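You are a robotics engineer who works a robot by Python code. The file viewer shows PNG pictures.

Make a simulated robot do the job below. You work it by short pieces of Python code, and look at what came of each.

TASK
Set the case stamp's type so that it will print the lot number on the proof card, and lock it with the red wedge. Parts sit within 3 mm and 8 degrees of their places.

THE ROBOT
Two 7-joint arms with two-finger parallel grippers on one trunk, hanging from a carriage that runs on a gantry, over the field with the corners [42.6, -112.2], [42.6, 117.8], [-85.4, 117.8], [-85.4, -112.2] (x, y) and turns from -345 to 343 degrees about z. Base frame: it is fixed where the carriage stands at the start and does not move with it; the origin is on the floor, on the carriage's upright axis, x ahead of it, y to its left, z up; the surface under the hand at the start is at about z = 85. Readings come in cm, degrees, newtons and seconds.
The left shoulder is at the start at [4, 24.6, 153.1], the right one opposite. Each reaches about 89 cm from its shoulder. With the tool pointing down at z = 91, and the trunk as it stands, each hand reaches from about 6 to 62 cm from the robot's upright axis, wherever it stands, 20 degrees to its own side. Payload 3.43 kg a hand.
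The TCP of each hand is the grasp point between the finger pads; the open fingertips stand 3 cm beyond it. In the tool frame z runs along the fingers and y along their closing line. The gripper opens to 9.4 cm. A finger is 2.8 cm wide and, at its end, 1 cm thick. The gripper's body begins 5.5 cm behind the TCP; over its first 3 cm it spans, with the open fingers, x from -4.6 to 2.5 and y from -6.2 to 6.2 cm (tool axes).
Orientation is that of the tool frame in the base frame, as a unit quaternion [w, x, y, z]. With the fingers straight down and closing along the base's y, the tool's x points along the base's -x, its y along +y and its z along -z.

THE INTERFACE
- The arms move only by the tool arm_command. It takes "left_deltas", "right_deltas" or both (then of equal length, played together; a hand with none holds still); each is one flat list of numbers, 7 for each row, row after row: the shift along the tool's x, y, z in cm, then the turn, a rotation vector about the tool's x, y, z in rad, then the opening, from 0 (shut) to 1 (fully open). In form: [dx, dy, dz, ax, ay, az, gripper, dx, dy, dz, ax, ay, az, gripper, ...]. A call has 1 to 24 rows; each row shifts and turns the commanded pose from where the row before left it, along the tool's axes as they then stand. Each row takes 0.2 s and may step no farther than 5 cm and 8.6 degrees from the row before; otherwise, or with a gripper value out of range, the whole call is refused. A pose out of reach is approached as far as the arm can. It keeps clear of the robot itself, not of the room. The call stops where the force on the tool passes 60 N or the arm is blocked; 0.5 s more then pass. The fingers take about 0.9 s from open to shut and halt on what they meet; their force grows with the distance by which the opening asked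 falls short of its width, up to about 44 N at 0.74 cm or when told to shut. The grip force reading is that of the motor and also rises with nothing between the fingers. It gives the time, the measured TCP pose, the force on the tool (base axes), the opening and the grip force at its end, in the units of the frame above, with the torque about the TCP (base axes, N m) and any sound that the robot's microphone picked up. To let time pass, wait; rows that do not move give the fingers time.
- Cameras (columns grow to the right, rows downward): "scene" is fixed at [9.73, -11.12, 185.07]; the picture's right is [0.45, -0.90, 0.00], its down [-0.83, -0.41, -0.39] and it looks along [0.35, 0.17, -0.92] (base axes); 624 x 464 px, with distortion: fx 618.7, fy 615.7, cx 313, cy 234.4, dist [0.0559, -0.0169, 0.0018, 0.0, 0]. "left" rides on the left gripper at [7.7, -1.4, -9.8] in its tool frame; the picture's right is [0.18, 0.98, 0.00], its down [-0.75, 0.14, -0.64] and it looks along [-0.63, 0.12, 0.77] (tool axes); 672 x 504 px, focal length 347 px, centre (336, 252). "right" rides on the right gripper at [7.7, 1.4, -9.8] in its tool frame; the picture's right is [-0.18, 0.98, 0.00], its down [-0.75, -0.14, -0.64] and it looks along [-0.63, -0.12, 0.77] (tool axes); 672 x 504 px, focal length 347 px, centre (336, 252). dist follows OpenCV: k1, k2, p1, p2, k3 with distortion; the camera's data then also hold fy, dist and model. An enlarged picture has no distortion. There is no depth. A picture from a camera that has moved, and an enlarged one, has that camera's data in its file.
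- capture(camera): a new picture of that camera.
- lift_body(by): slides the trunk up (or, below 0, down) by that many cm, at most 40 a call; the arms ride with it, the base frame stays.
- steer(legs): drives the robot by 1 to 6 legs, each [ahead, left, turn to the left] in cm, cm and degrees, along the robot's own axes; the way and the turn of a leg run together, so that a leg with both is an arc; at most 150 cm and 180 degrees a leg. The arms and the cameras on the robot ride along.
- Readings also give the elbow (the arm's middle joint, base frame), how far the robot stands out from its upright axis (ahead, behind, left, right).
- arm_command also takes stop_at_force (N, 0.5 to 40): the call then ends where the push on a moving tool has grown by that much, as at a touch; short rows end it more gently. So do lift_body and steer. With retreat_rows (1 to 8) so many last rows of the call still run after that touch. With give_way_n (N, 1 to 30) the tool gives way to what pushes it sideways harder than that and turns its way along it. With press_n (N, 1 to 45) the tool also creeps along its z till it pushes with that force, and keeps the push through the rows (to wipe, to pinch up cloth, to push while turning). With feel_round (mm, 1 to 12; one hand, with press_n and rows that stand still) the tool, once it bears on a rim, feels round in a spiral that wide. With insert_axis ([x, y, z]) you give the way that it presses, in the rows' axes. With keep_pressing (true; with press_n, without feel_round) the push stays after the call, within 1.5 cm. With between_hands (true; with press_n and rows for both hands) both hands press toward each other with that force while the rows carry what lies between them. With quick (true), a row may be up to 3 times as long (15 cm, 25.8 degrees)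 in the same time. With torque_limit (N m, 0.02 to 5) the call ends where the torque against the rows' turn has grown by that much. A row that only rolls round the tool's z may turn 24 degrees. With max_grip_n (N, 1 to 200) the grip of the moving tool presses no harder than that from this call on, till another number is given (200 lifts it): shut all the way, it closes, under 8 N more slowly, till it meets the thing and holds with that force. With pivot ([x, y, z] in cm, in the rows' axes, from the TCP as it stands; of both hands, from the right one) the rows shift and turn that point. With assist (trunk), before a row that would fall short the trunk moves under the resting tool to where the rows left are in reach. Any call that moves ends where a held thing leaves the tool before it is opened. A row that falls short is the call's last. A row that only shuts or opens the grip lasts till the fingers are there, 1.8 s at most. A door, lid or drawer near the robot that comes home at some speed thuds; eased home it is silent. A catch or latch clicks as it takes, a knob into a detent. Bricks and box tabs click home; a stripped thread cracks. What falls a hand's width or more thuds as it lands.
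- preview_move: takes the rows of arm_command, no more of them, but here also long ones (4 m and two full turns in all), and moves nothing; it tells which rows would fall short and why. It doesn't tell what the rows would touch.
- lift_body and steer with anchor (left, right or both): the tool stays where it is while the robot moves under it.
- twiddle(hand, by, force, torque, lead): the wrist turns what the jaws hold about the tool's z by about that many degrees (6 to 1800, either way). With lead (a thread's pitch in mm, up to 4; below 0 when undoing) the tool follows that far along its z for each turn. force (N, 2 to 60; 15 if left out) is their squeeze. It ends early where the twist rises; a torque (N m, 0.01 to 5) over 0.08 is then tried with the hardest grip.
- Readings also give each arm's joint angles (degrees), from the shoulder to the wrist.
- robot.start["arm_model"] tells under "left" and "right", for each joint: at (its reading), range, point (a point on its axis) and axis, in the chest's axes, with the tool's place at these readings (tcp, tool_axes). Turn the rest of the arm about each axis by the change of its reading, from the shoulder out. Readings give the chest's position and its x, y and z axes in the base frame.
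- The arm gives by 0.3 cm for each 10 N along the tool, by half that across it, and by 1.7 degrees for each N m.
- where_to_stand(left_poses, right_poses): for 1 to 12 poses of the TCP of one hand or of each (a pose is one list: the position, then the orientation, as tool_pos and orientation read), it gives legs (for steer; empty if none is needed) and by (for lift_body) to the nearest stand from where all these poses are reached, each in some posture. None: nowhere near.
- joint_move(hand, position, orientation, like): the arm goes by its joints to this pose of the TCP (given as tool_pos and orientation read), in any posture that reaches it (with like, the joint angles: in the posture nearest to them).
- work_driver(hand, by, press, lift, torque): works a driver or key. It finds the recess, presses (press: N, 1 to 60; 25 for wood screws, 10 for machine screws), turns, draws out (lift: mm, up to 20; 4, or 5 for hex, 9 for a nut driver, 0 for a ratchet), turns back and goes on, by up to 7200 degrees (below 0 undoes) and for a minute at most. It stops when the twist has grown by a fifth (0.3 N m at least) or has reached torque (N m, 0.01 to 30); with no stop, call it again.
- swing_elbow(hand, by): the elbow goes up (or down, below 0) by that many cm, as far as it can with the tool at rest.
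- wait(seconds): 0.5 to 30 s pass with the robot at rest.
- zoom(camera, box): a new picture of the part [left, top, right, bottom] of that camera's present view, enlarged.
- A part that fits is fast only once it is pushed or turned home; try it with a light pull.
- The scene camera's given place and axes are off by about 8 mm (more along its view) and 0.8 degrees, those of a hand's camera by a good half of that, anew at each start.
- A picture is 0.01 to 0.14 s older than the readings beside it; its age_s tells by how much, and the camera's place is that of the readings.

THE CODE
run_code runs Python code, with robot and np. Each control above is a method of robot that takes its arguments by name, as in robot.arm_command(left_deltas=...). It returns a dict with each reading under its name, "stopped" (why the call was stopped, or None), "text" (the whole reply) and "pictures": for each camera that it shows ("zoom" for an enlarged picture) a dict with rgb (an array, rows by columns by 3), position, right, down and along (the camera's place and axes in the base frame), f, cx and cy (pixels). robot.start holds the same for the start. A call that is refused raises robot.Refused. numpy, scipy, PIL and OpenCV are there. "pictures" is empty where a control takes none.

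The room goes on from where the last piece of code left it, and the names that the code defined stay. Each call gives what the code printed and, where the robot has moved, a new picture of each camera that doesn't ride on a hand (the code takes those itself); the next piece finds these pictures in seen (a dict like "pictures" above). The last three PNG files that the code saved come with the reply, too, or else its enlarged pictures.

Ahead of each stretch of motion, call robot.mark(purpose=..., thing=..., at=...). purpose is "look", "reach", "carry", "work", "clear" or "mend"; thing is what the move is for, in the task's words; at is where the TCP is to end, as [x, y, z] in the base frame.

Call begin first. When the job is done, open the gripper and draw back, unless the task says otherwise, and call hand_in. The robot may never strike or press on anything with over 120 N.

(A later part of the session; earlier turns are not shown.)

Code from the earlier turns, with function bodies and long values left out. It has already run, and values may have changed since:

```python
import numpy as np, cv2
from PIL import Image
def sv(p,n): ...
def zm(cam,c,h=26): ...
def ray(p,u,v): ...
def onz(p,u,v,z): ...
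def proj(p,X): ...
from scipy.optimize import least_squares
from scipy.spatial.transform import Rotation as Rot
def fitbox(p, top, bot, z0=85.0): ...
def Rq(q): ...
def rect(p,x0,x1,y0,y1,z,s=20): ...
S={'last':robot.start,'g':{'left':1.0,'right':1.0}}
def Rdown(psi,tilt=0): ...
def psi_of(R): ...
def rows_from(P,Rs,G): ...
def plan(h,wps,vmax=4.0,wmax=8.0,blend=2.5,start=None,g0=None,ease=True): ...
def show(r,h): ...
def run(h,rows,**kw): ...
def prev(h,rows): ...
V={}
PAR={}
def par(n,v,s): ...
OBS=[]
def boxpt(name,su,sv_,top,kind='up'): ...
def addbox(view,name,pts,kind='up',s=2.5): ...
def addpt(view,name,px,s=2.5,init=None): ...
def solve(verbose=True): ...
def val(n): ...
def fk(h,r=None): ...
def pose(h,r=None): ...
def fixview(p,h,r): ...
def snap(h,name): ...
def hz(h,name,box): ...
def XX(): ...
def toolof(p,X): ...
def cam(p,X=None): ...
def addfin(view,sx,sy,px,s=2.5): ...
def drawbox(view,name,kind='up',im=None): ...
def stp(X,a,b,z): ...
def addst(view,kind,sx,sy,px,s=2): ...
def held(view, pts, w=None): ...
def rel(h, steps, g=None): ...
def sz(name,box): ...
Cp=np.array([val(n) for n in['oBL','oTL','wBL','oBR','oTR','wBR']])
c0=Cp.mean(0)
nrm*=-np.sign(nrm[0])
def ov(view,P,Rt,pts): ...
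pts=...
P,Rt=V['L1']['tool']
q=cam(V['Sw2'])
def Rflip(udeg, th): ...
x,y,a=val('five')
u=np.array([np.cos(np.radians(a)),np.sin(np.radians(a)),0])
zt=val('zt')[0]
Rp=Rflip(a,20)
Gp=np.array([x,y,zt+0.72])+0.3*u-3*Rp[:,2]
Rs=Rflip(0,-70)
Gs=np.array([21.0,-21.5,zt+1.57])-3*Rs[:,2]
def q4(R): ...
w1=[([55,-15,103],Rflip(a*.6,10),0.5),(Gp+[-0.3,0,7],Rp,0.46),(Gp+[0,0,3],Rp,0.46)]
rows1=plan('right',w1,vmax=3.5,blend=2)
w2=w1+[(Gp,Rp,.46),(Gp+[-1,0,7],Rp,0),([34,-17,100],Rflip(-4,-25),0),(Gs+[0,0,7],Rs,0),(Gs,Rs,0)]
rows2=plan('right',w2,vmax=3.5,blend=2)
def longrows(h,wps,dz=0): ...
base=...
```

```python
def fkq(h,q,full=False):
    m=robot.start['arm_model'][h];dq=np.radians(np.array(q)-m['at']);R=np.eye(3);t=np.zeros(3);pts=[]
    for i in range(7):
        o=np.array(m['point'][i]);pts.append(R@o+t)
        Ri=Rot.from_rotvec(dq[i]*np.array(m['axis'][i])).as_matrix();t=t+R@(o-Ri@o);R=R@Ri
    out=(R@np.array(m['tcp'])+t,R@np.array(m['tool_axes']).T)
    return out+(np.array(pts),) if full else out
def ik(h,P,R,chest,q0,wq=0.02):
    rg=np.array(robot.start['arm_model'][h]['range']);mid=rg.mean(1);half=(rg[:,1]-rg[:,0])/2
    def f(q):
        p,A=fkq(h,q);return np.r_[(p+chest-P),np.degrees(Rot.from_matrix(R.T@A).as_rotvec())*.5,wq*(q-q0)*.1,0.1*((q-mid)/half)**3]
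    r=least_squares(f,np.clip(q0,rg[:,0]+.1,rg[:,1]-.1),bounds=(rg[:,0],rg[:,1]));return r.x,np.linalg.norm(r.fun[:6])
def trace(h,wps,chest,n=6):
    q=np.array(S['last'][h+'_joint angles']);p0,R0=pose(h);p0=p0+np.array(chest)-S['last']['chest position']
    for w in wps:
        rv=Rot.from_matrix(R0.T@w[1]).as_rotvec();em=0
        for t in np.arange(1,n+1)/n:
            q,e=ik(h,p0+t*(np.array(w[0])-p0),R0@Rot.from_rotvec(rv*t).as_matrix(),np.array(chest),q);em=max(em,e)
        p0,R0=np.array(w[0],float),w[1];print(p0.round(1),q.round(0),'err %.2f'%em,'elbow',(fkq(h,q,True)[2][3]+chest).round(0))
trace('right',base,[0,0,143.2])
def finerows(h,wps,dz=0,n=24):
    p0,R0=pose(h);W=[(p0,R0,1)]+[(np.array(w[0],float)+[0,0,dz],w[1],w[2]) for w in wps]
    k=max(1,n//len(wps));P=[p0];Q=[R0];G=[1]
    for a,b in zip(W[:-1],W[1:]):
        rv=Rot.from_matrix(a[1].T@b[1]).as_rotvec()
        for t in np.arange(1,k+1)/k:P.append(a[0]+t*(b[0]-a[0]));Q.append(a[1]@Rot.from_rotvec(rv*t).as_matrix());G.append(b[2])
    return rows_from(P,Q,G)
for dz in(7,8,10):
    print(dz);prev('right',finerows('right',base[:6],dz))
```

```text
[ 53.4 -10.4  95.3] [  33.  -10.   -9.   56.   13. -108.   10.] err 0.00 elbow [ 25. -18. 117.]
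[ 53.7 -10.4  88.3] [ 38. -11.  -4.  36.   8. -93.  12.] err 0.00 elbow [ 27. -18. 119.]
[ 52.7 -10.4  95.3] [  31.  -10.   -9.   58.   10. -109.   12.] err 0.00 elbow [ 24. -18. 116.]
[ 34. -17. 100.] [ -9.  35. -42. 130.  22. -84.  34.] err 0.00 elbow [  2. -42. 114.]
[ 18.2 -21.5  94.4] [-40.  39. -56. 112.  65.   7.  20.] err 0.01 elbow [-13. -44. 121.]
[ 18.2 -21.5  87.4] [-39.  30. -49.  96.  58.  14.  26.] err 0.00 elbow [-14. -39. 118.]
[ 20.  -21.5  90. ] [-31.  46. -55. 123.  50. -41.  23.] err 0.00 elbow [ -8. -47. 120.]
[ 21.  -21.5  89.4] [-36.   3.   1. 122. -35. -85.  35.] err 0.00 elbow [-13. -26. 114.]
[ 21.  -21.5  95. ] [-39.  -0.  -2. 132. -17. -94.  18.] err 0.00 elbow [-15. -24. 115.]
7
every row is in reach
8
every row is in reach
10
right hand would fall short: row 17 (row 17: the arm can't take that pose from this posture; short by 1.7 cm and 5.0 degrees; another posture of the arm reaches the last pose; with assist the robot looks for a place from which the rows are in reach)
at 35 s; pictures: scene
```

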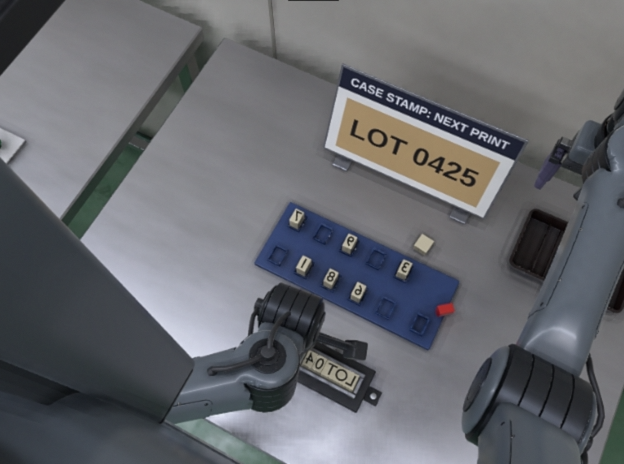

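```python
def handpts(gap=4.3,s=1):
    B=[((-1.6,1.6),(-gap/2-1.2,gap/2+1.2),(0,3)),((-1.7,1.7),(-gap/2-2,gap/2+2),(-5.5,0)),((-2.5,2.5),(-6.2,6.2),(-11,-5.5)),((-5,0),(-2,2),(-12,-5)),((-4.2,4.2),(-4.2,4.2),(-15,-11)),((6.3,10.2),(-1*s,3.3*s),(-12.8,-8.5))]
    p=[[x,y,z] for X_,Y_,Z_ in B for x in np.linspace(*X_,3) for y in np.linspace(*Y_,3) for z in np.linspace(*Z_,3)]
    d=np.random.default_rng(0).normal(size=(200,3));d/=np.linalg.norm(d,axis=1)[:,None]
    return np.vstack([p,d*5.3+[0,0,-19]])
HP=handpts()
def carddist(W):
    up=np.array([0.342,0,0.94]);e=np.cross(nrm,up);e/=np.linalg.norm(e);Q=W-c0
    a=np.maximum(np.abs(Q@e)-15.4,0);b=np.maximum(Q@up-13.3,0);return np.sqrt((Q@nrm)**2+a*a+b*b).min()
def boxd(W,lo,hi): return np.linalg.norm(np.maximum(np.maximum(np.array(lo)-W,W-np.array(hi)),0),axis=1).min()
def clear(rows,start):
    p,R=start;out=[]
    for w in rows:
        p=p+R@np.array(w[:3]);R=R@Rot.from_rotvec(w[3:6]).as_matrix();W=p+HP@R.T
        out.append([carddist(W),boxd(W,[36,-20,80],[47.5,14,88.6]),boxd(W,[22,-14.3,80],[29.2,7,89.1]),boxd(W[54:],[10.9,-47,70],[75,43,84.8]),boxd(W,[49,-38,80],[64,-22.5,89])])
    print('min card,tray,stamp,table,tub',np.min(out,0).round(1),np.argmin(out,0))
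Rh=Rflip(a,14);Gh=Gp+[-0.8,0,6]
w_in=[(Gp+[-0.2,0,2.2],Rp,0.46),(Gp,Rp,.46)]
w_carry=[(Gp+[-0.4,0,2],Rflip(a,18),0),([50,-11.5,96.5],Rflip(-7,-8),0),([38,-17,98],Rflip(-3,-48),0),(Gs+[1,0,9],Rs,0),(Gs,Rs,0)]
clear(plan('right',w_in,start=(Gh,Rh)),(Gh,Rh));clear(plan('right',w_carry,start=(Gp,Rp)),(Gp,Rp))
for dz in(8,9,10,11):
    print(dz);prev('right',finerows('right',[(Gh,Rh,.46)]+w_in+w_carry,dz))
trace('right',[(Gh,Rh,.46)]+w_in+w_carry,[0,0,144.2])
```

```text
min card,tray,stamp,table,tub [ 1.7  3.  20.7  6.5  6.5] [4 2 4 4 4]
min card,tray,stamp,table,tub [2.2 2.4 3.9 2.1 6.9] [ 0  2 17 18  0]
8
every row is in reach
9
every row is in reach
10
every row is in reach
11
every row is in reach
[ 52.9 -10.4  94.3] [  28.   -9.  -11.   61.   12. -103.   11.] err 0.00 elbow [ 22. -19. 116.]
[ 53.5 -10.4  90.5] [ 36. -11.  -5.  41.   8. -97.  12.] err 0.00 elbow [ 26. -18. 119.]
[ 53.7 -10.4  88.3] [ 39. -10.  -3.  32.  -2. -91.  21.] err 0.00 elbow [ 27. -18. 120.]
[ 53.3 -10.4  90.3] [ 34. -10.  -2.  44. -15. -96.  32.] err 0.00 elbow [ 25. -19. 118.]
[ 50.  -11.5  96.5] [ 11.  -1. -16.  90. -15. -94.  38.] err 0.00 elbow [ 14. -23. 112.]
[ 38. -17.  98.] [  8.  41. -75. 118.  62. -55.  23.] err 0.00 elbow [  8. -45. 117.]
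[ 19.2 -21.5  96.4] [-39.  40. -57. 114.  66.   5.  19.] err 0.00 elbow [-12. -44. 122.]
[ 18.2 -21.5  87.4] [-38.  29. -49.  93.  57.  14.  27.] err 0.00 elbow [-14. -39. 119.]
at 35 s; pictures: scene
```

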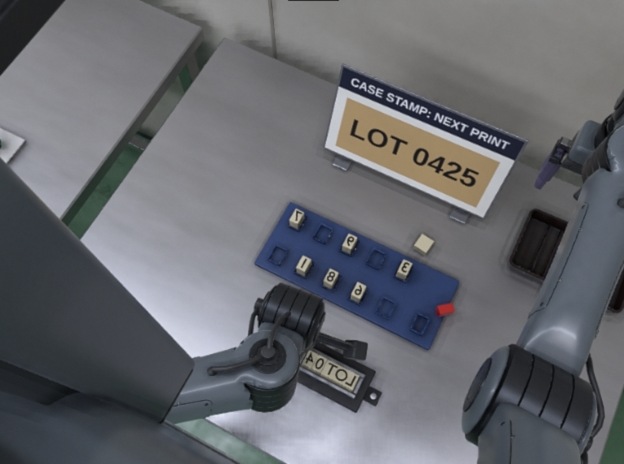

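```python
P,Rt=pose('left')
robot.mark(purpose='clear',thing='type 2',at=[32,28,106])
r=run('left',[[0,0,0,0,0,0,0.46]])
P,Rt=pose('left')
rl=plan('left',[(P+[0,0,4.5],Rt,0.46),([32,28,107],Rdown(240),0.46)],vmax=3.5,blend=2)
rr=plan('right',[(Gh+[0,0,9],Rh,0.46)],vmax=1.9,blend=2)
print(len(rl),len(rr));n=max(len(rl),len(rr))
rl+= [[0]*6+[0.46]]*(n-len(rl));rr=[[0]*6+[1.0]]*(n-len(rr))+rr
clear(rr,pose('right'))
fl=lambda rows:[float(x) for w in rows for x in w]
t=robot.preview_move(left_deltas=fl(rl),right_deltas=fl(rr))['text'];print(t)
if t.startswith('every'):
    robot.mark(purpose='reach',thing='type 5, lying on its side',at=[float(v) for v in Gp])
    r=robot.arm_command(left_deltas=fl(rl),right_deltas=fl(rr));S['last']=r;S['g']['right']=0.46;show(r,'left');show(r,'right')
    p=snap('right','R1');sv(p,'a.png');hz('right','R1a',[0,0,336,252]);hz('right','R1b',[250,0,586,252])
    if not r['stopped']:
        r=robot.lift_body(by=-9);S['last']=r;show(r,'right');print(r['chest position'],r['right_joint angles'])
        p=snap('right','R2');sv(p,'b.png')
```

```text
left t 36.4 pos [25.677 -0.088 91.054] psi 270.0 z [-0.     0.001 -1.   ] F [0.9, 0.3, 0.8] gap 4.32 gf 0.0 stopped None
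13 12
min card,tray,stamp,table,tub [ 6.4 12.5 24.  22.2 13.1] [ 3 12 12 12  8]
every row is in reach
left t 40.2 pos [ 31.977  28.12  106.896] psi 240.0 z [ 0.001 -0.002 -1.   ] F [-0.4, 0.4, -0.2] gap 4.32 gf 0.0 stopped None
right t 40.2 pos [ 52.898 -10.381 103.402] psi 171.6 z [-0.238  0.037 -0.971] F [0.7, 0.7, -0.9] gap 4.27 gf 0.0 stopped None
right t 41.8 pos [ 53.028 -10.344  94.285] psi 171.5 z [-0.239  0.037 -0.97 ] F [-0.5, -0.6, 0.4] gap 4.27 gf 0.1 stopped None
[0.08, -0.1, 144.01] [27.7, -9.4, -10.8, 61.0, 10.3, -103.0, 12.5]
at 42 s; pictures: scene, a.png, b.png
```

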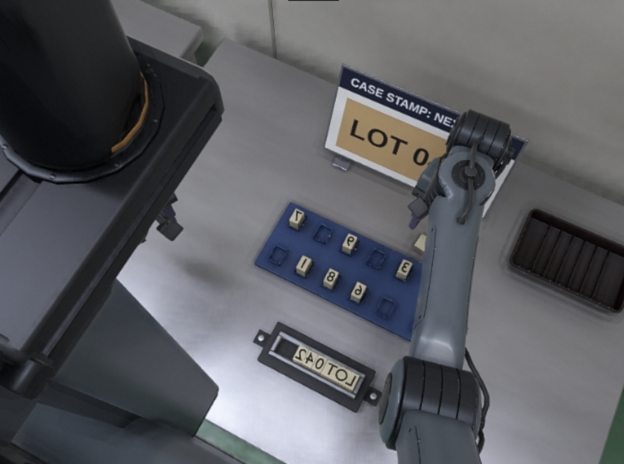

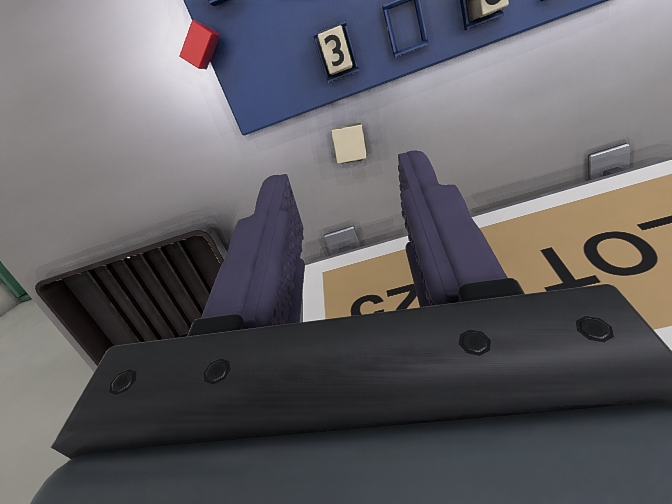

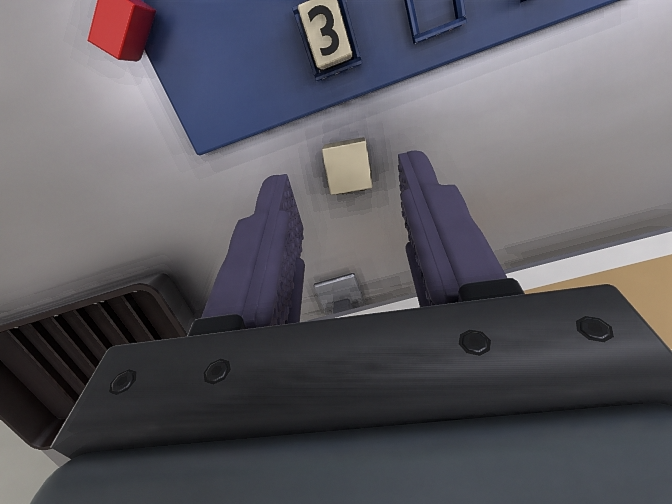

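```python
a_=hz('right','R2a',[240,110,440,260]);b_=hz('right','R2b',[75,0,235,160]);c_=hz('right','R2c',[270,0,390,90]);d_=hz('right','R2w',[75,0,175,75])
Image.fromarray(np.hstack([drawbox('R2a','five','side'),drawbox('R2c','n3','tray')])).save('a.png')
Image.fromarray(np.hstack([b_['rgb'],d_['rgb']])).save('b.png')
Image.fromarray(np.hstack([V['R1a']['rgb'],V['R1b']['rgb']])).save('c.png')
```

```text
five {(-1, -1, 0): [290, 114], (-1, -1, 1): [283, 130], (-1, 1, 0): [427, 89], (-1, 1, 1): [431, 103], (1, -1, 0): [317, 257], (1, -1, 1): [312, 282], (1, 1, 0): [447, 235], (1, 1, 1): [452, 259]}
n3 {(-1, -1, 0): [212, 89], (-1, -1, 1): [171, 30], (-1, 1, 0): [386, 14], (-1, 1, 1): [373, -58], (1, -1, 0): [307, 387], (1, -1, 1): [283, 377], (1, 1, 0): [473, 322], (1, 1, 1): [474, 301]}
at 42 s; pictures: a.png, b.png, c.png
```

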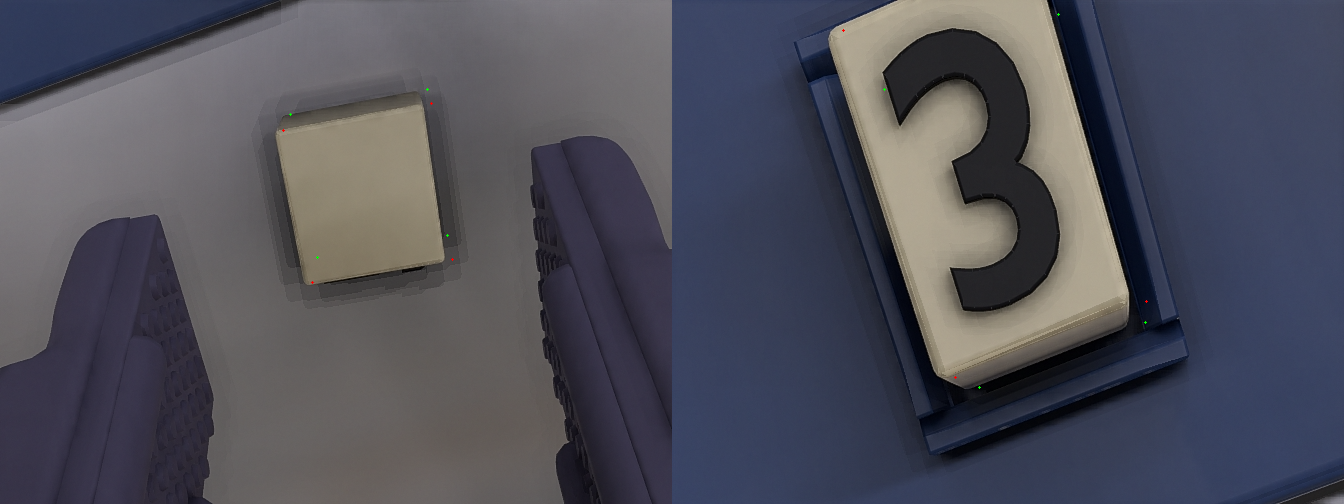

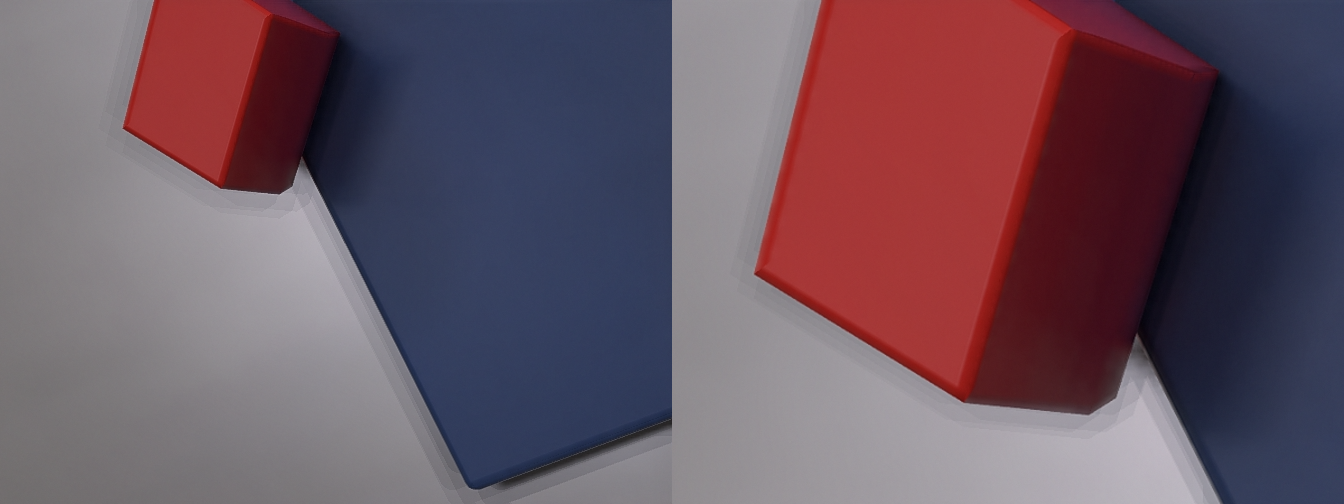

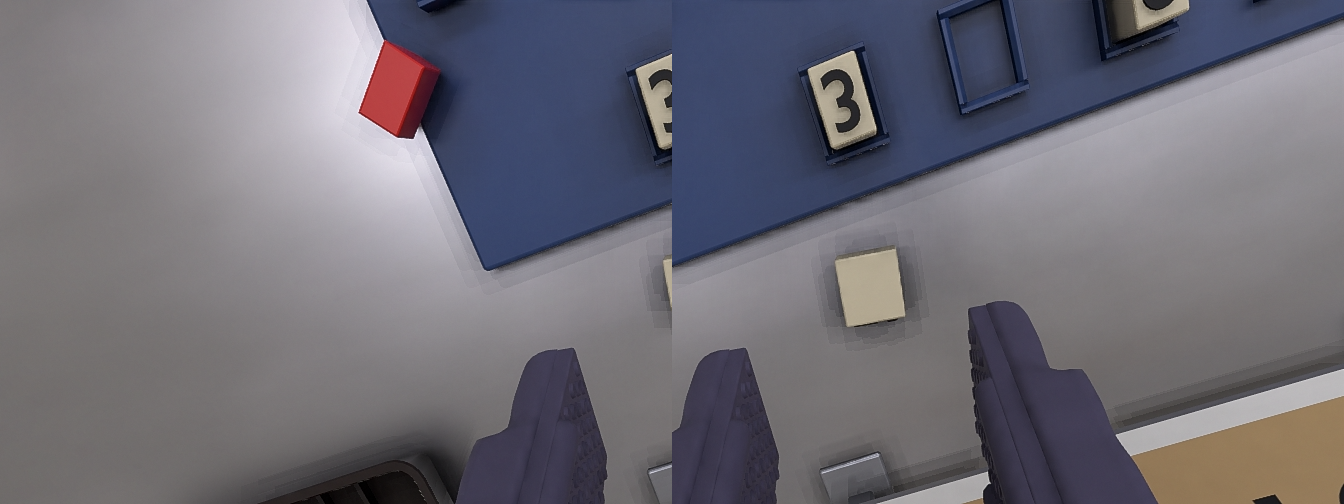

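```python
addbox('R2a','five',{(-1,-1,1):(275,130),(-1,1,1):(424,103),(1,1,1):(445,262),(1,-1,1):(305,286),(-1,1,0):(419,91),(-1,-1,0):(283,115)},'side',1.8)
addbox('R2c','n3',{(-1,-1,1):(156,32),(1,-1,1):(267,379),(1,1,1):(458,298)},'tray',3)
addbox('R1b','five',{(-1,-1,1):(163,261),(-1,1,1):(224,250),(1,1,1):(233,317),(1,-1,1):(175,327)},'side',1.5)
addbox('R1b','n3',{(-1,-1,1):(135,69),(-1,1,1):(182,50),(1,-1,1):(160,151),(1,1,1):(205,133)},'tray',1.5)
addpt('R2b','trayc',(473,492),3);addpt('R1a','trayc',(486,271),1.5)
addfin('R2a',1,-1,(159,215));addfin('R2a',-1,-1,(214,402));addfin('R2a',1,1,(531,148))
# wedge top corners
par('wedge',[42.8,-17.8,-50,88.4,2.4,1.4,0,0],[3,3,20,2,.3,.4,5,5])
def wpt(su,sv_):
    def fn(X,p):
        x,y,a,z,l,w,r1,r2=X['wedge'];R=Rot.from_euler('ZYX',[a,r1,r2],degrees=True).as_matrix();return np.array([x,y,z])+R@[su*l/2,sv_*w/2,0]
    return fn
for v,pts,s in[('Sw2',{(-1,1):(207,165),(1,1):(432,118),(1,-1):(471,246),(-1,-1):(245,292)},3),('R2w',{(1,-1):(82,274),(1,1):(294,403),(-1,1):(402,28)},3),('R1a',{(1,-1):(359,112),(1,1):(399,137),(-1,1):(425,64),(-1,-1):(386,40)},1.2)]:
    for k,px in pts.items(): OBS.append((v,wpt(*k),np.array(px,float),s,'wedge'+str(k)))
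solve(['right','scene','zt','dim','five','wedge','trayc','trayh','stamp',V['R2a']['stop']])
print(pose('right')[0],toolof(V['R2a'],XX())[0])
```

```text
scene [ 0.097 -0.109  0.718 -0.843 -0.417 -0.726] +- [0.285 0.301 0.14  0.166 0.157 0.075]
right [-0.463  0.237  0.423  0.214  0.046  0.192] +- [0.057 0.066 0.09  0.212 0.201 0.117]
zt [84.757] +- [0.082]
dim [2.376 1.566 2.556] +- [0.008 0.009 0.017]
trayh [1.024] +- [0.04]
five [ 52.343 -10.268  -8.718] +- [0.039 0.039 0.316]
trayc [ 49.084 -18.168  85.639] +- [0.048 0.056 0.106]
stamp [25.599 -3.455 -0.01 ] +- [0.03  0.03  0.087]
stop_right_41.8 [ 0.01   0.048  0.026  0.002  0.016 -0.06 ] +- [0.031 0.032 0.043 0.078 0.078 0.076]
wedge [ 42.813 -17.831 -50.808  88.185   2.406   1.386   0.419  -2.092] +- [0.038 0.042 0.455 0.092 0.02  0.02  1.143 1.756]
rms 0.51 []
[ 53.028 -10.344  94.285] [ 52.999 -10.333  94.341]
at 42 s; pictures: none, as the robot has not moved
```

```python
x,y,a=val('five');u=np.array([np.cos(np.radians(a)),np.sin(np.radians(a)),0]);zt=val('zt')[0]
Rp=Rflip(a,20);Gp=np.array([x,y,zt+0.76])+0.32*u-3*Rp[:,2]
st=toolof(V['R2a'],XX())
rows=plan('right',[(Gp+[-0.2,0,2.2],Rp,0.46),(Gp,Rp,.46)],vmax=1.6,wmax=4,blend=2,start=st);print(len(rows),Gp);clear(rows,st)
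r=run('right',rows,stop_at_force=8);print(r['right_joint angles'])
p=hz('right','R3',[240,110,440,260]);Image.fromarray(drawbox('R3','five','side')).save('a.png')
```

```text
6 [ 53.674 -10.472  88.336]
min card,tray,stamp,table,tub [ 1.7  2.9 20.7  6.5  6.4] [5 2 5 5 5]
right t 44.8 pos [ 53.738 -10.579  88.338] psi 171.1 z [-0.338  0.049 -0.94 ] F [0.2, -0.5, 0.1] gap 4.27 gf 0.1 stopped None
[39.0, -11.3, -3.7, 32.3, 7.8, -91.2, 12.1]
five {(-1, -1, 0): [252, 161], (-1, -1, 1): [235, 173], (-1, 1, 0): [439, 127], (-1, 1, 1): [443, 135], (1, -1, 0): [290, 355], (1, -1, 1): [278, 387], (1, 1, 0): [467, 327], (1, 1, 1): [474, 356]}
at 45 s; pictures: scene, a.png
```

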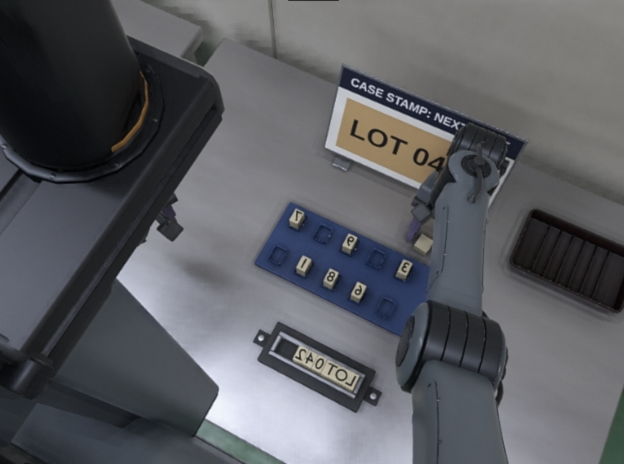

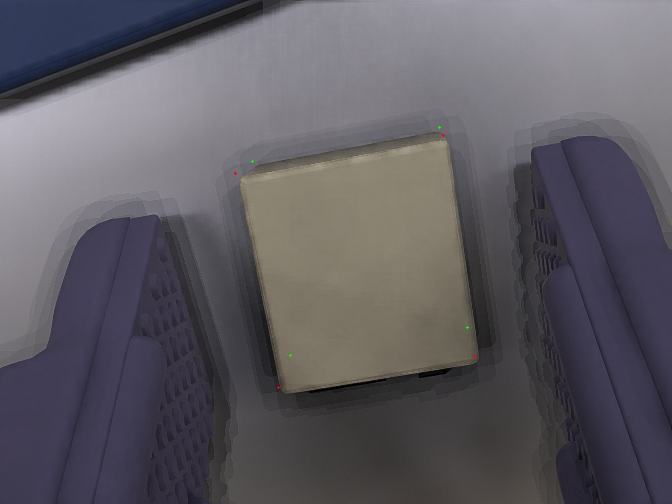

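```python
addbox('R3','five',{(-1,-1,1):(240,179),(-1,1,1):(448,141),(1,1,1):(479,363),(1,-1,1):(282,394),(-1,1,0):(443,131)},'side',2)
solve(['five','zt',V['R3']['stop']])
X=XX();P,Rt=toolof(V['R3'],X);x,y,a=val('five');cen=np.array([x,y,X['zt'][0]+X['dim'][1]/2]);e=Rt.T@(cen-P);print(e,psi_of(Rt))
r=run('right',[[0,e[1],0,0,0,0,0.38],[0,0,0,0,0,0,0.0]],max_grip_n=20)
p=hz('right','R4',[240,110,440,260]);sv(p,'a.png')
ua=np.array([np.cos(np.radians(a)),np.sin(np.radians(a)),0])
Pc_t=np.array([e[0],0,e[2]]);U_t=Rt.T@ua;print('piece axis in tool',U_t)
Cs=np.array([21.0,-21.5,X['zt'][0]+X['dim'][2]/2])
Rs=Rflip(0,-70);Gs=Cs-Rs@Pc_t;print(Gs,Rs@U_t)
P,Rt=pose('right')
w_carry=[(P+[-0.4,0,2],Rflip(a,18),0),([50,-11.5,96.5],Rflip(-7,-8),0),([38,-17,98],Rflip(-3,-48),0),(Gs+[1,0,9],Rs,0),(Gs+[0,0,1.5],Rs,0)]
rows=plan('right',w_carry,vmax=3.5,wmax=8,g0=0);print(len(rows));clear(rows,(P,Rt));prev('right',rows)
```

```text
zt [84.745] +- [0.079]
five [ 52.364 -10.259  -8.685] +- [0.035 0.032 0.25 ]
stop_right_44.8 [-0.053 -0.021 -0.023 -0.003  0.002  0.002] +- [0.034 0.032 0.047 0.08  0.08  0.079]
rms 0.51 []
[0.275 0.09  3.063] 171.08234032270656
right t 46.8 pos [ 53.677 -10.409  88.342] psi 171.1 z [-0.338  0.048 -0.94 ] F [-0.5, -0.1, -0.2] gap 2.31 gf 21.4 stopped None
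piece axis in tool [-0.94   0.003 -0.342]
[ 18.216 -21.5    87.332] [0.    0.003 1.   ]
20
min card,tray,stamp,table,tub [2.1 2.4 3.9 3.  6.9] [ 0  2 19 19  0]
every row is in reach
at 47 s; pictures: scene, a.png
```

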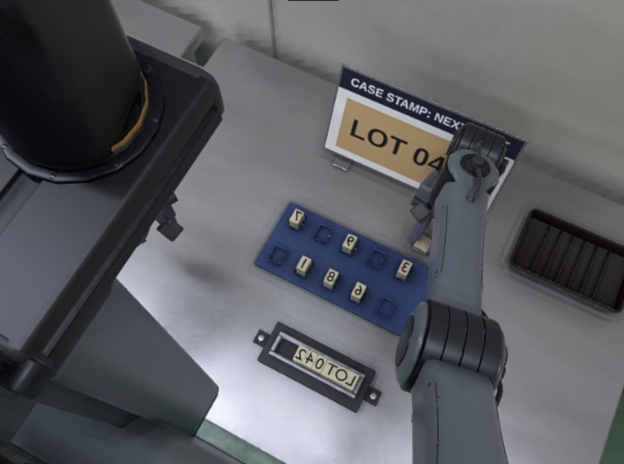

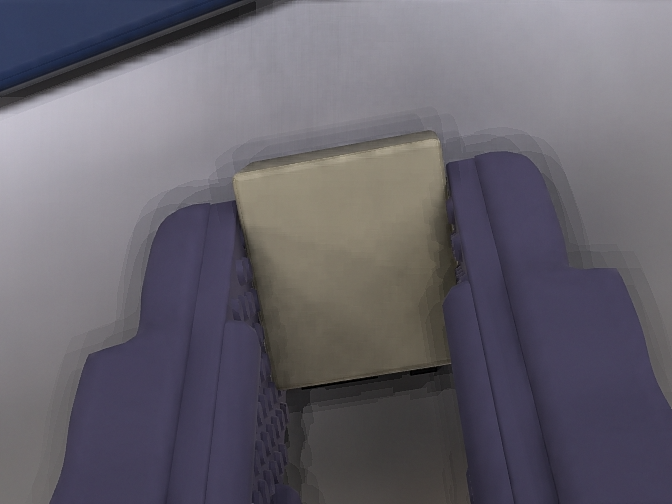

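```python
robot.mark(purpose='carry',thing='type 5, to stand it face up',at=[float(v) for v in Gs])
w_carry[-1]=(Gs+[0,0,4],Rs,0)
rows=plan('right',w_carry,vmax=3.5,wmax=8,g0=0)
r=run('right',rows);print(r['right_joint angles'],r['right_elbow'])
p=snap('right','R5');sv(p,'a.png')
p=sz('S5',[360,395,453,464]);sv(p,'b.png')
```

```text
right t 51.0 pos [ 18.208 -21.468  91.22 ] psi 178.8 z [ 0.941  0.003 -0.339] F [0.5, 0.0, -0.8] gap 2.31 gf 21.2 stopped None
[-32.9, 37.0, -62.9, 101.3, 69.1, 6.6, 27.4] [-10.49, -42.61, 119.44]
at 51 s; pictures: scene, a.png, b.png
```

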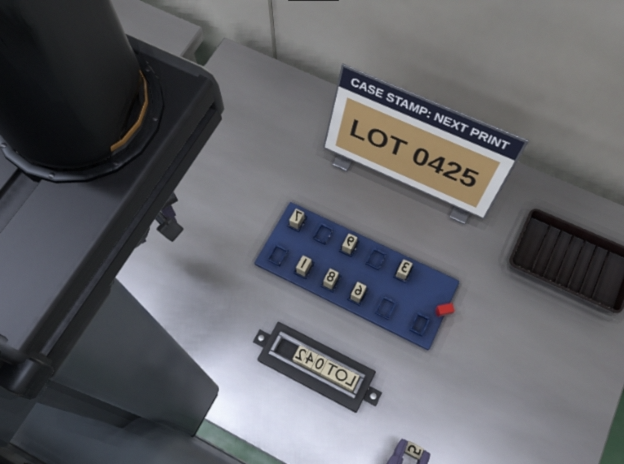

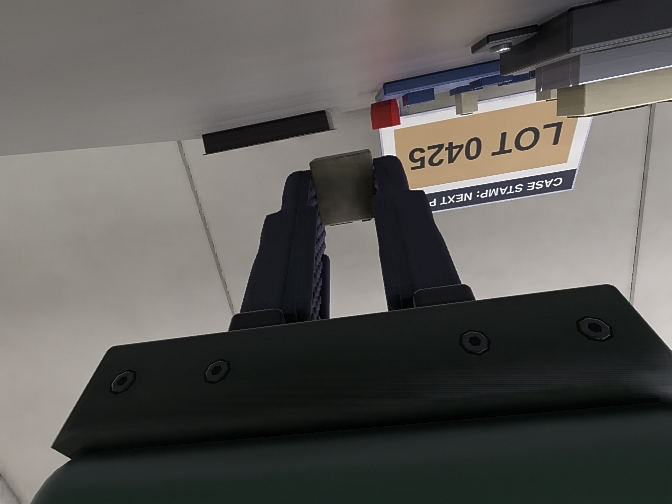

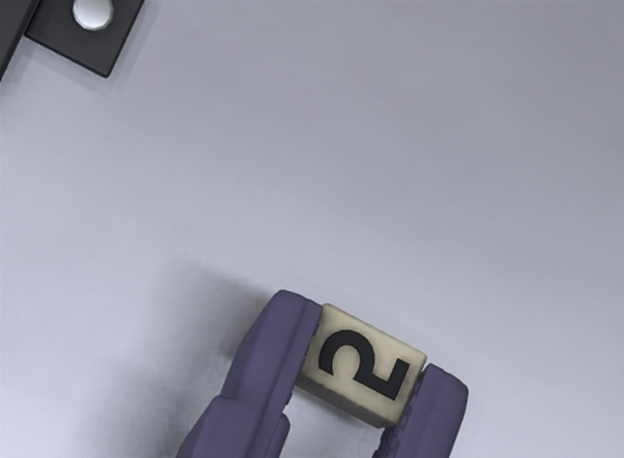

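```python
r=run('right',rel('right',[[0,0,-d] for d in(0.5,0.5,0.5,0.5,0.5,0.45,0.35,0.25,0.15,0.12,0.1,0.1,0.08)]),stop_at_force=3)
p=snap('right','R6');sv(p,'a.png')
p=sz('S6',[360,395,453,464]);sv(p,'b.png');print(r['right_wrist_torque'])
```

```text
right t 53.8 pos [ 18.171 -21.544  87.564] psi 179.1 z [ 0.941  0.003 -0.339] F [-0.2, -0.3, 1.4] gap 2.31 gf 21.1 stopped stopped in row 11 (right hand): the force on the tool changed by as much as was asked; the commanded pose now lies on the row's line, as far along as the tool got
[-0.01, 0.01, 0.03]
at 54 s; pictures: scene, a.png, b.png
```

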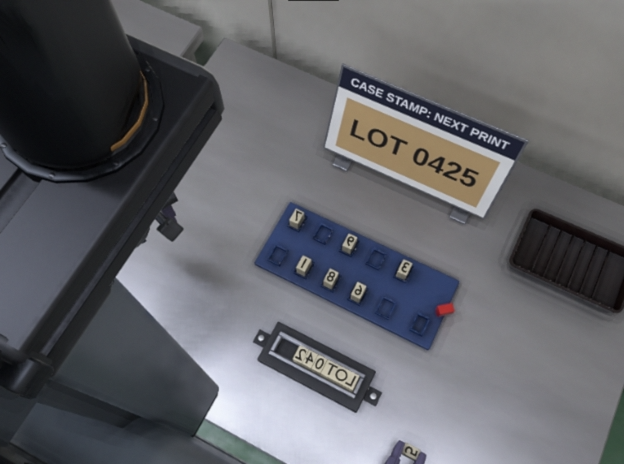

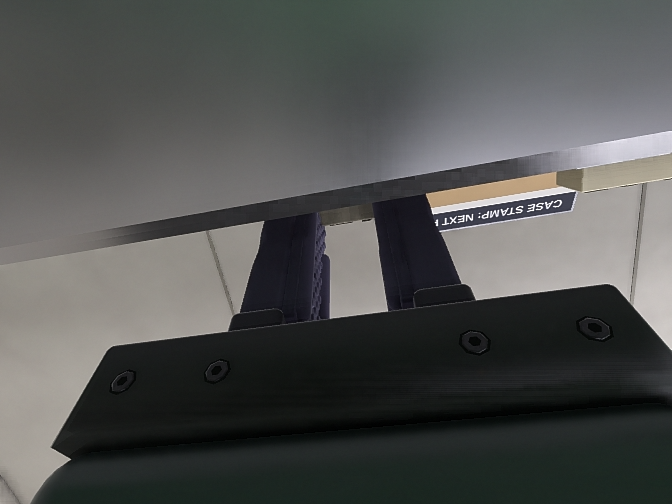

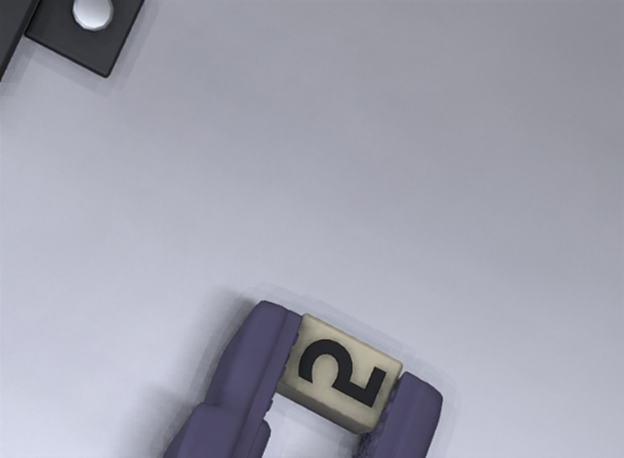

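```python
q=cam(V['S6']);zt=val('zt')[0]
c5=[onz(q,*t,zt+2.6) for t in[(302,312),(404,362),(380,414)]];print(c5)
P,Rt=pose('right');C5=P+Rt@Pc_t;print(C5)
tip0=P+3*Rt[:,2];tip1=np.array([C5[0]+0.78,C5[1],C5[2]+1.28-0.9]);print(tip0,tip1)
wp=[]
for t in np.linspace(0,1,8)[1:]:
    R=Rflip(0,-70*(1-t));tip=tip0+(tip1-tip0)*t+[0,0,0.5*np.sin(np.pi*t)**.7];wp.append((tip-3*R[:,2],R,0.5))
rows=plan('right',wp,vmax=2,wmax=7,g0=0.5);print(len(rows));clear(rows,(P,Rt));prev('right',rows)
G5=wp[-1][0]
w_c=[(G5+[0,0,5.5],Rdown(188),0),([25.6,1.2,95.5],Rdown(268),0),([25.6,1.95,93.6],Rdown(270),0),([25.6,1.7,91],Rdown(270),0)]
prev('right',finerows('right',wp+w_c,0))
```

```text
[array([ 21.485, -20.286,  87.345]), array([ 21.56 , -22.724,  87.345]), array([ 20.321, -22.69 ,  87.345])]
[ 20.959 -21.535  86.265]
[ 20.993 -21.536  86.545] [ 21.739 -21.535  86.645]
13
min card,tray,stamp,table,tub [34.5 11.1  3.1  2.5 23. ] [12 12 12  0 12]
every row is in reach
every row is in reach
at 54 s; pictures: scene
```

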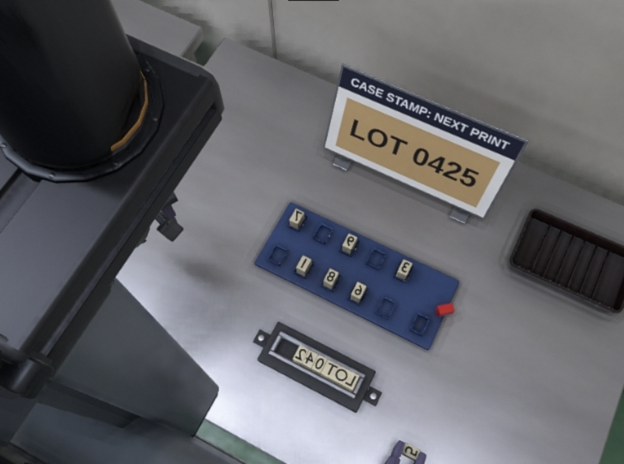

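```python
robot.mark(purpose='reach',thing='type 5, now face up',at=[float(v) for v in G5])
r=run('right',[[0,0,0,0,0,0,0.55]])
rows=plan('right',[(p_,R_,0.55) for p_,R_,_ in wp[:-1]]+[(G5-[0,0,0.1],wp[-1][1],0.5)],vmax=2,wmax=7)
r=run('right',rows);print(r['right_joint angles'])
p=hz('right','R7',[230,110,450,275]);sv(p,'a.png')
```

```text
right t 54.5 pos [ 18.171 -21.549  87.559] psi 179.1 z [ 0.941  0.003 -0.339] F [-0.9, 0.9, 0.3] gap 5.2 gf 0.0 stopped None
right t 57.8 pos [ 21.811 -21.42   89.531] psi 180.0 z [-0.006 -0.    -1.   ] F [-0.1, 0.0, -1.2] gap 4.74 gf 0.0 stopped None
[-32.1, 1.5, 4.0, 119.0, -50.7, -85.7, 48.0]
at 58 s; pictures: scene, a.png
```

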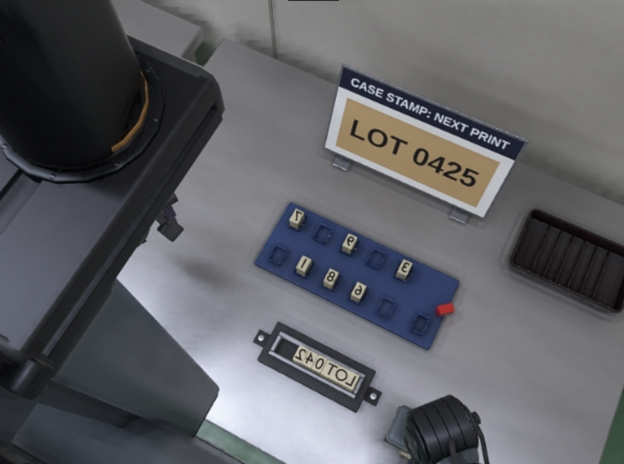

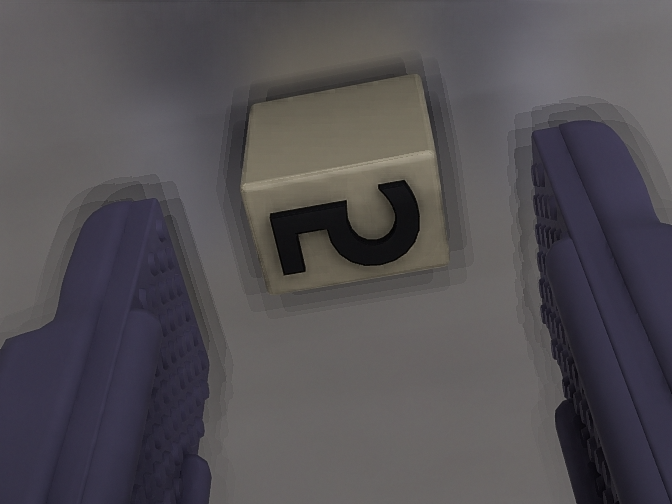

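```python
par('five2',[21,-21.5,90],[3,3,20])
addbox('R7','five2',{(-1,1,1):(240,187),(1,1,1):(436,150),(1,-1,1):(450,265),(-1,-1,1):(268,293),(-1,1,0):(251,103),(1,1,0):(420,73)},s=1.8)
addfin('R7',1,-1,(158,199));addfin('R7',-1,-1,(209,370));addfin('R7',1,1,(531,131))
solve(['five2','zt','right'])
X=XX();P,Rt=toolof(V['R7'],X);e=Rt.T@(np.r_[val('five2')[:2],X['zt'][0]+X['dim'][2]]-P);print(e,psi_of(Rt))
d=e-[0.78,0,2.02];assert np.abs(d).max()<0.45 and abs(val('five2')[2]-90)<3
r=run('right',[list(d)+[0,0,0,0.38],[0,0,0,0,0,0,0.0]])
if 2.1<r['right_finger_gap']<2.5:
    P,Rt=pose('right')
    robot.mark(purpose='carry',thing='type 5',at=[25.6,1.65,91.0])
    rows=plan('right',[(P+[0,0,6],Rdown(188),0),([25.6,1.2,95.7],Rdown(268),0),([25.6,2.0,93.7],Rdown(270),0)],vmax=3.5,wmax=8.3,blend=2,g0=0)
    prev('right',rows)
    r=run('right',rows);print(r['right_joint angles'])
    p=hz('right','R8a',[230,110,450,275]);sv(p,'b.png');p=hz('right','R8b',[230,0,430,150]);sv(p,'c.png')
```

```text
right [-0.481  0.215  0.465  0.205  0.109  0.213] +- [0.049 0.058 0.082 0.186 0.176 0.11 ]
zt [84.748] +- [0.078]
five2 [ 20.854 -21.425  89.905] +- [0.065 0.053 0.455]
rms 0.51 [('R1a', 'wedge(-1, 1)', [0.6, 2.6])]
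[0.922 0.004 2.241] 179.96018475202885
right t 59.6 pos [ 21.692 -21.51   89.265] psi 179.9 z [-0.008 -0.001 -1.   ] F [0.1, -0.2, 0.0] gap 2.32 gf 16.2 stopped None
every row is in reach
right t 64.4 pos [25.436  2.074 93.911] psi 270.2 z [ 0.008 -0.    -1.   ] F [-1.6, 0.3, -0.7] gap 2.27 gf 21.5 stopped None
[-7.2, 4.9, -46.5, 107.6, -13.9, -99.1, -29.8]
at 64 s; pictures: scene, b.png, c.png
```

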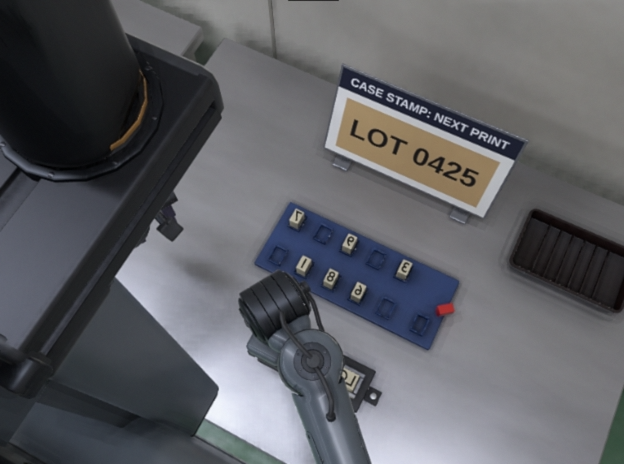

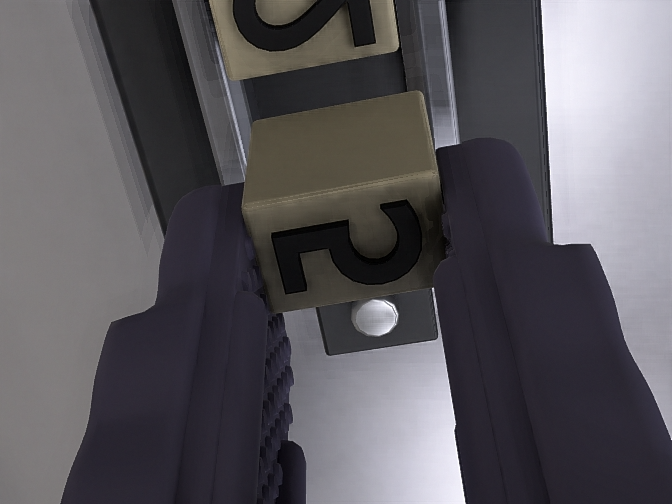

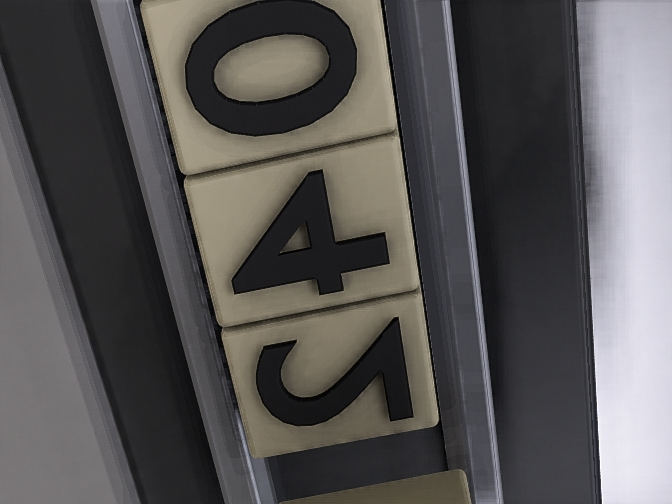

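```python
def addrow(view,k,sx,px,s=2.5):
    if 'pitch' not in PAR: par('pitch',1.61,.01)
    OBS.append((view,lambda X,p:stp(X,sx*(X['dim'][0]/2+.012),X['lot'][0]+k*X['pitch'][0],X['dim'][2]),np.array(px,float),s,'row%d%d'%(k,sx)))
for k,sx,px in[(1,1,(183,176)),(1,-1,(399,131)),(2,1,(220,328)),(2,-1,(419,289)),(3,1,(253,460)),(3,-1,(439,426))]: addrow('R8b',k,sx,px,3)
solve(['zt','dim','stamp','right','pitch',V['R8b']['stop']])
X=XX();zt=stp(X,0,0,X['dim'][2])[2];q=cam(V['R8b'])
c=[onz(q,*u,zt) for u in[(183,176),(399,131),(253,460),(439,426)]];print(c)
H=held('R8a',{(1,1,0):(423,90),(1,1,1):(441,170),(-1,-1,1):(271,315),(1,-1,0):(252,122),(1,-1,1):(243,207)})
P,Rt=toolof(V['R8a'],X);nf=P+Rt@(H[:3]+[X['dim'][1]/2,0,0]);d=(c[2]+c[3])/2-nf;print(P,pose('right')[0],'near face',nf,d,Rt[:,2])
```

```text
right [-0.482  0.219  0.455  0.211  0.116  0.22 ] +- [0.048 0.058 0.076 0.186 0.174 0.108]
zt [84.757] +- [0.077]
dim [2.376 1.564 2.558] +- [0.008 0.009 0.015]
stamp [25.616 -3.451  0.004] +- [0.025 0.027 0.083]
stop_right_64.4 [-0.03  -0.006  0.005 -0.002  0.006 -0.001] +- [0.03  0.035 0.047 0.08  0.08  0.079]
pitch [1.61] +- [0.009]
rms 0.51 [('R1a', 'wedge(-1, 1)', [0.7, 2.6])]
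[array([26.809, -3.123, 88.958]), array([24.415, -3.113, 88.958]), array([26.808,  0.101, 88.958]), array([24.427,  0.101, 88.958])]
held [ 0.827  0.023  1.889 -1.017] 0.7080716175769339
[25.346  2.087 93.878] [25.436  2.074 93.911] near face [25.342  0.477 91.991] [ 0.275 -0.376 -3.033] [ 0.007 -0.    -1.   ]
at 64 s; pictures: none, as the robot has not moved
```

```python
a=np.array([d[0]-0.01,d[1]+0.3,0])
st=[a*.6+[0,0,(d[2]+0.15+1.3)/3],a*.4+[0,0,(d[2]+0.15+1.3)/3],[0,0,(d[2]+0.15+1.3)/3],[0,0,-0.5],[0,0,-0.45],[0,0,-0.35],[0,-0.14,-0.03],[0,-0.12,-0.03],[0,-0.1,-0.05],[0,-0.06,-0.08]]
r=run('right',rel('right',st),stop_at_force=4)
p=hz('right','R9',[230,100,450,265]);sv(p,'a.png')
```

```text
right t 66.0 pos [25.673  1.973 91.797] psi 270.2 z [ 0.005 -0.003 -1.   ] F [-0.1, 0.5, -0.4] gap 2.27 gf 20.9 stopped stopped in row 5 (right hand): the force on the tool changed by as much as was asked; the commanded pose now lies on the row's line, as far along as the tool got
at 66 s; pictures: scene, a.png
```

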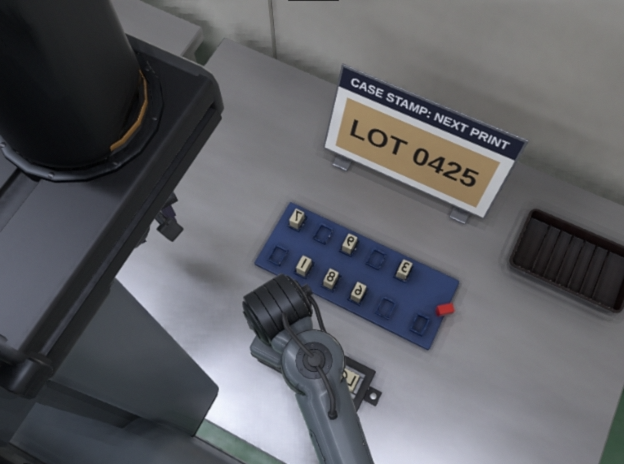

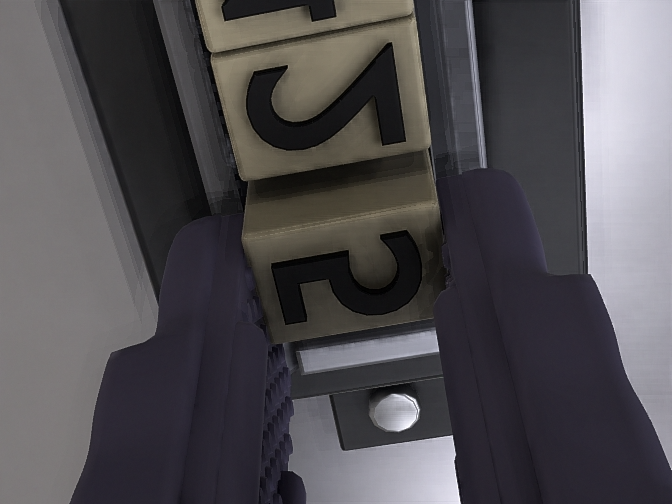

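```python
X=XX();q=cam(V['R9'])
c=[onz(q,*u,zt) for u in[(209,55),(414,15),(244,183),(431,149)]];print(c)
H=held('R9',{(1,1,1):(441,200),(-1,-1,1):(271,345),(1,-1,1):(243,237)})
P,Rt=toolof(V['R9'],X);nf=P+Rt@(H[:3]+[X['dim'][1]/2,0,0]);d=(c[2]+c[3])/2-nf;print(P,nf,d, 'foot',nf+Rt[:,2]*2.56)
p=hz('right','R9a',[290,120,400,235]);sv(p,'a.png')
r=robot.wait(seconds=0.5) if False else None
print(S['last']['right_wrist_torque'],S['last']['right_force'])
```

```text
[array([26.81 , -1.522, 88.958]), array([24.42 , -1.53 , 88.958]), array([26.775,  0.089, 88.958]), array([24.419,  0.075, 88.958])]
held [ 0.845  0.032  1.875 -0.454] 0.6542955987795835
[25.614  1.935 91.821] [25.595  0.303 89.95 ] [ 0.002 -0.221 -0.992] foot [25.609  0.296 87.39 ]
[-0.04, 0.01, -0.04] [-0.1, 0.5, -0.4]
at 66 s; pictures: a.png
```

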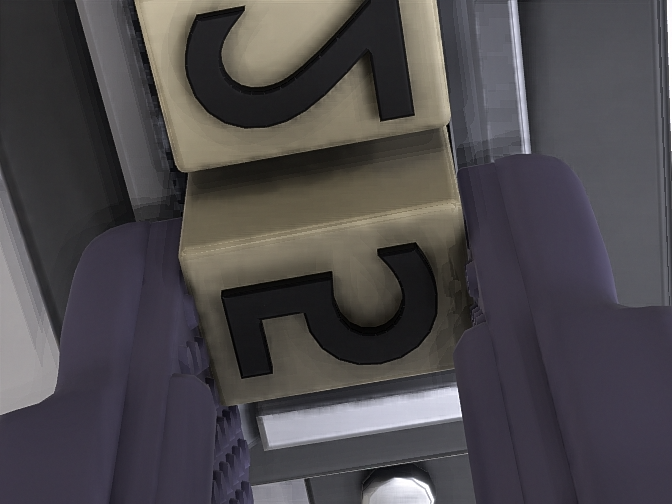

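```python
r=run('right',rel('right',[[0,0,-0.2],[0,0,-0.25],[0,0,-0.25],[0,0,-0.18]]),stop_at_force=7,give_way_n=2)
if not r['stopped']:
    r=run('right',rel('right',[[0,-0.12,-0.02],[0,-0.1,-0.03],[0,-0.08,-0.05],[0,-0.05,-0.08]]),stop_at_force=4)
p=hz('right','R10',[230,100,450,265]);sv(p,'a.png')
```

```text
right t 67.1 pos [25.666  1.997 90.983] psi 270.1 z [ 0.005 -0.002 -1.   ] F [-1.0, -0.1, -0.1] gap 2.27 gf 21.6 stopped None
right t 68.4 pos [25.645  1.803 90.945] psi 270.1 z [ 0.004 -0.003 -1.   ] F [-0.5, -0.1, 0.2] gap 2.27 gf 21.2 stopped stopped in row 4 (right hand): the force on the tool changed by as much as was asked; the commanded pose now lies on the row's line, as far along as the tool got
at 68 s; pictures: scene, a.png
```

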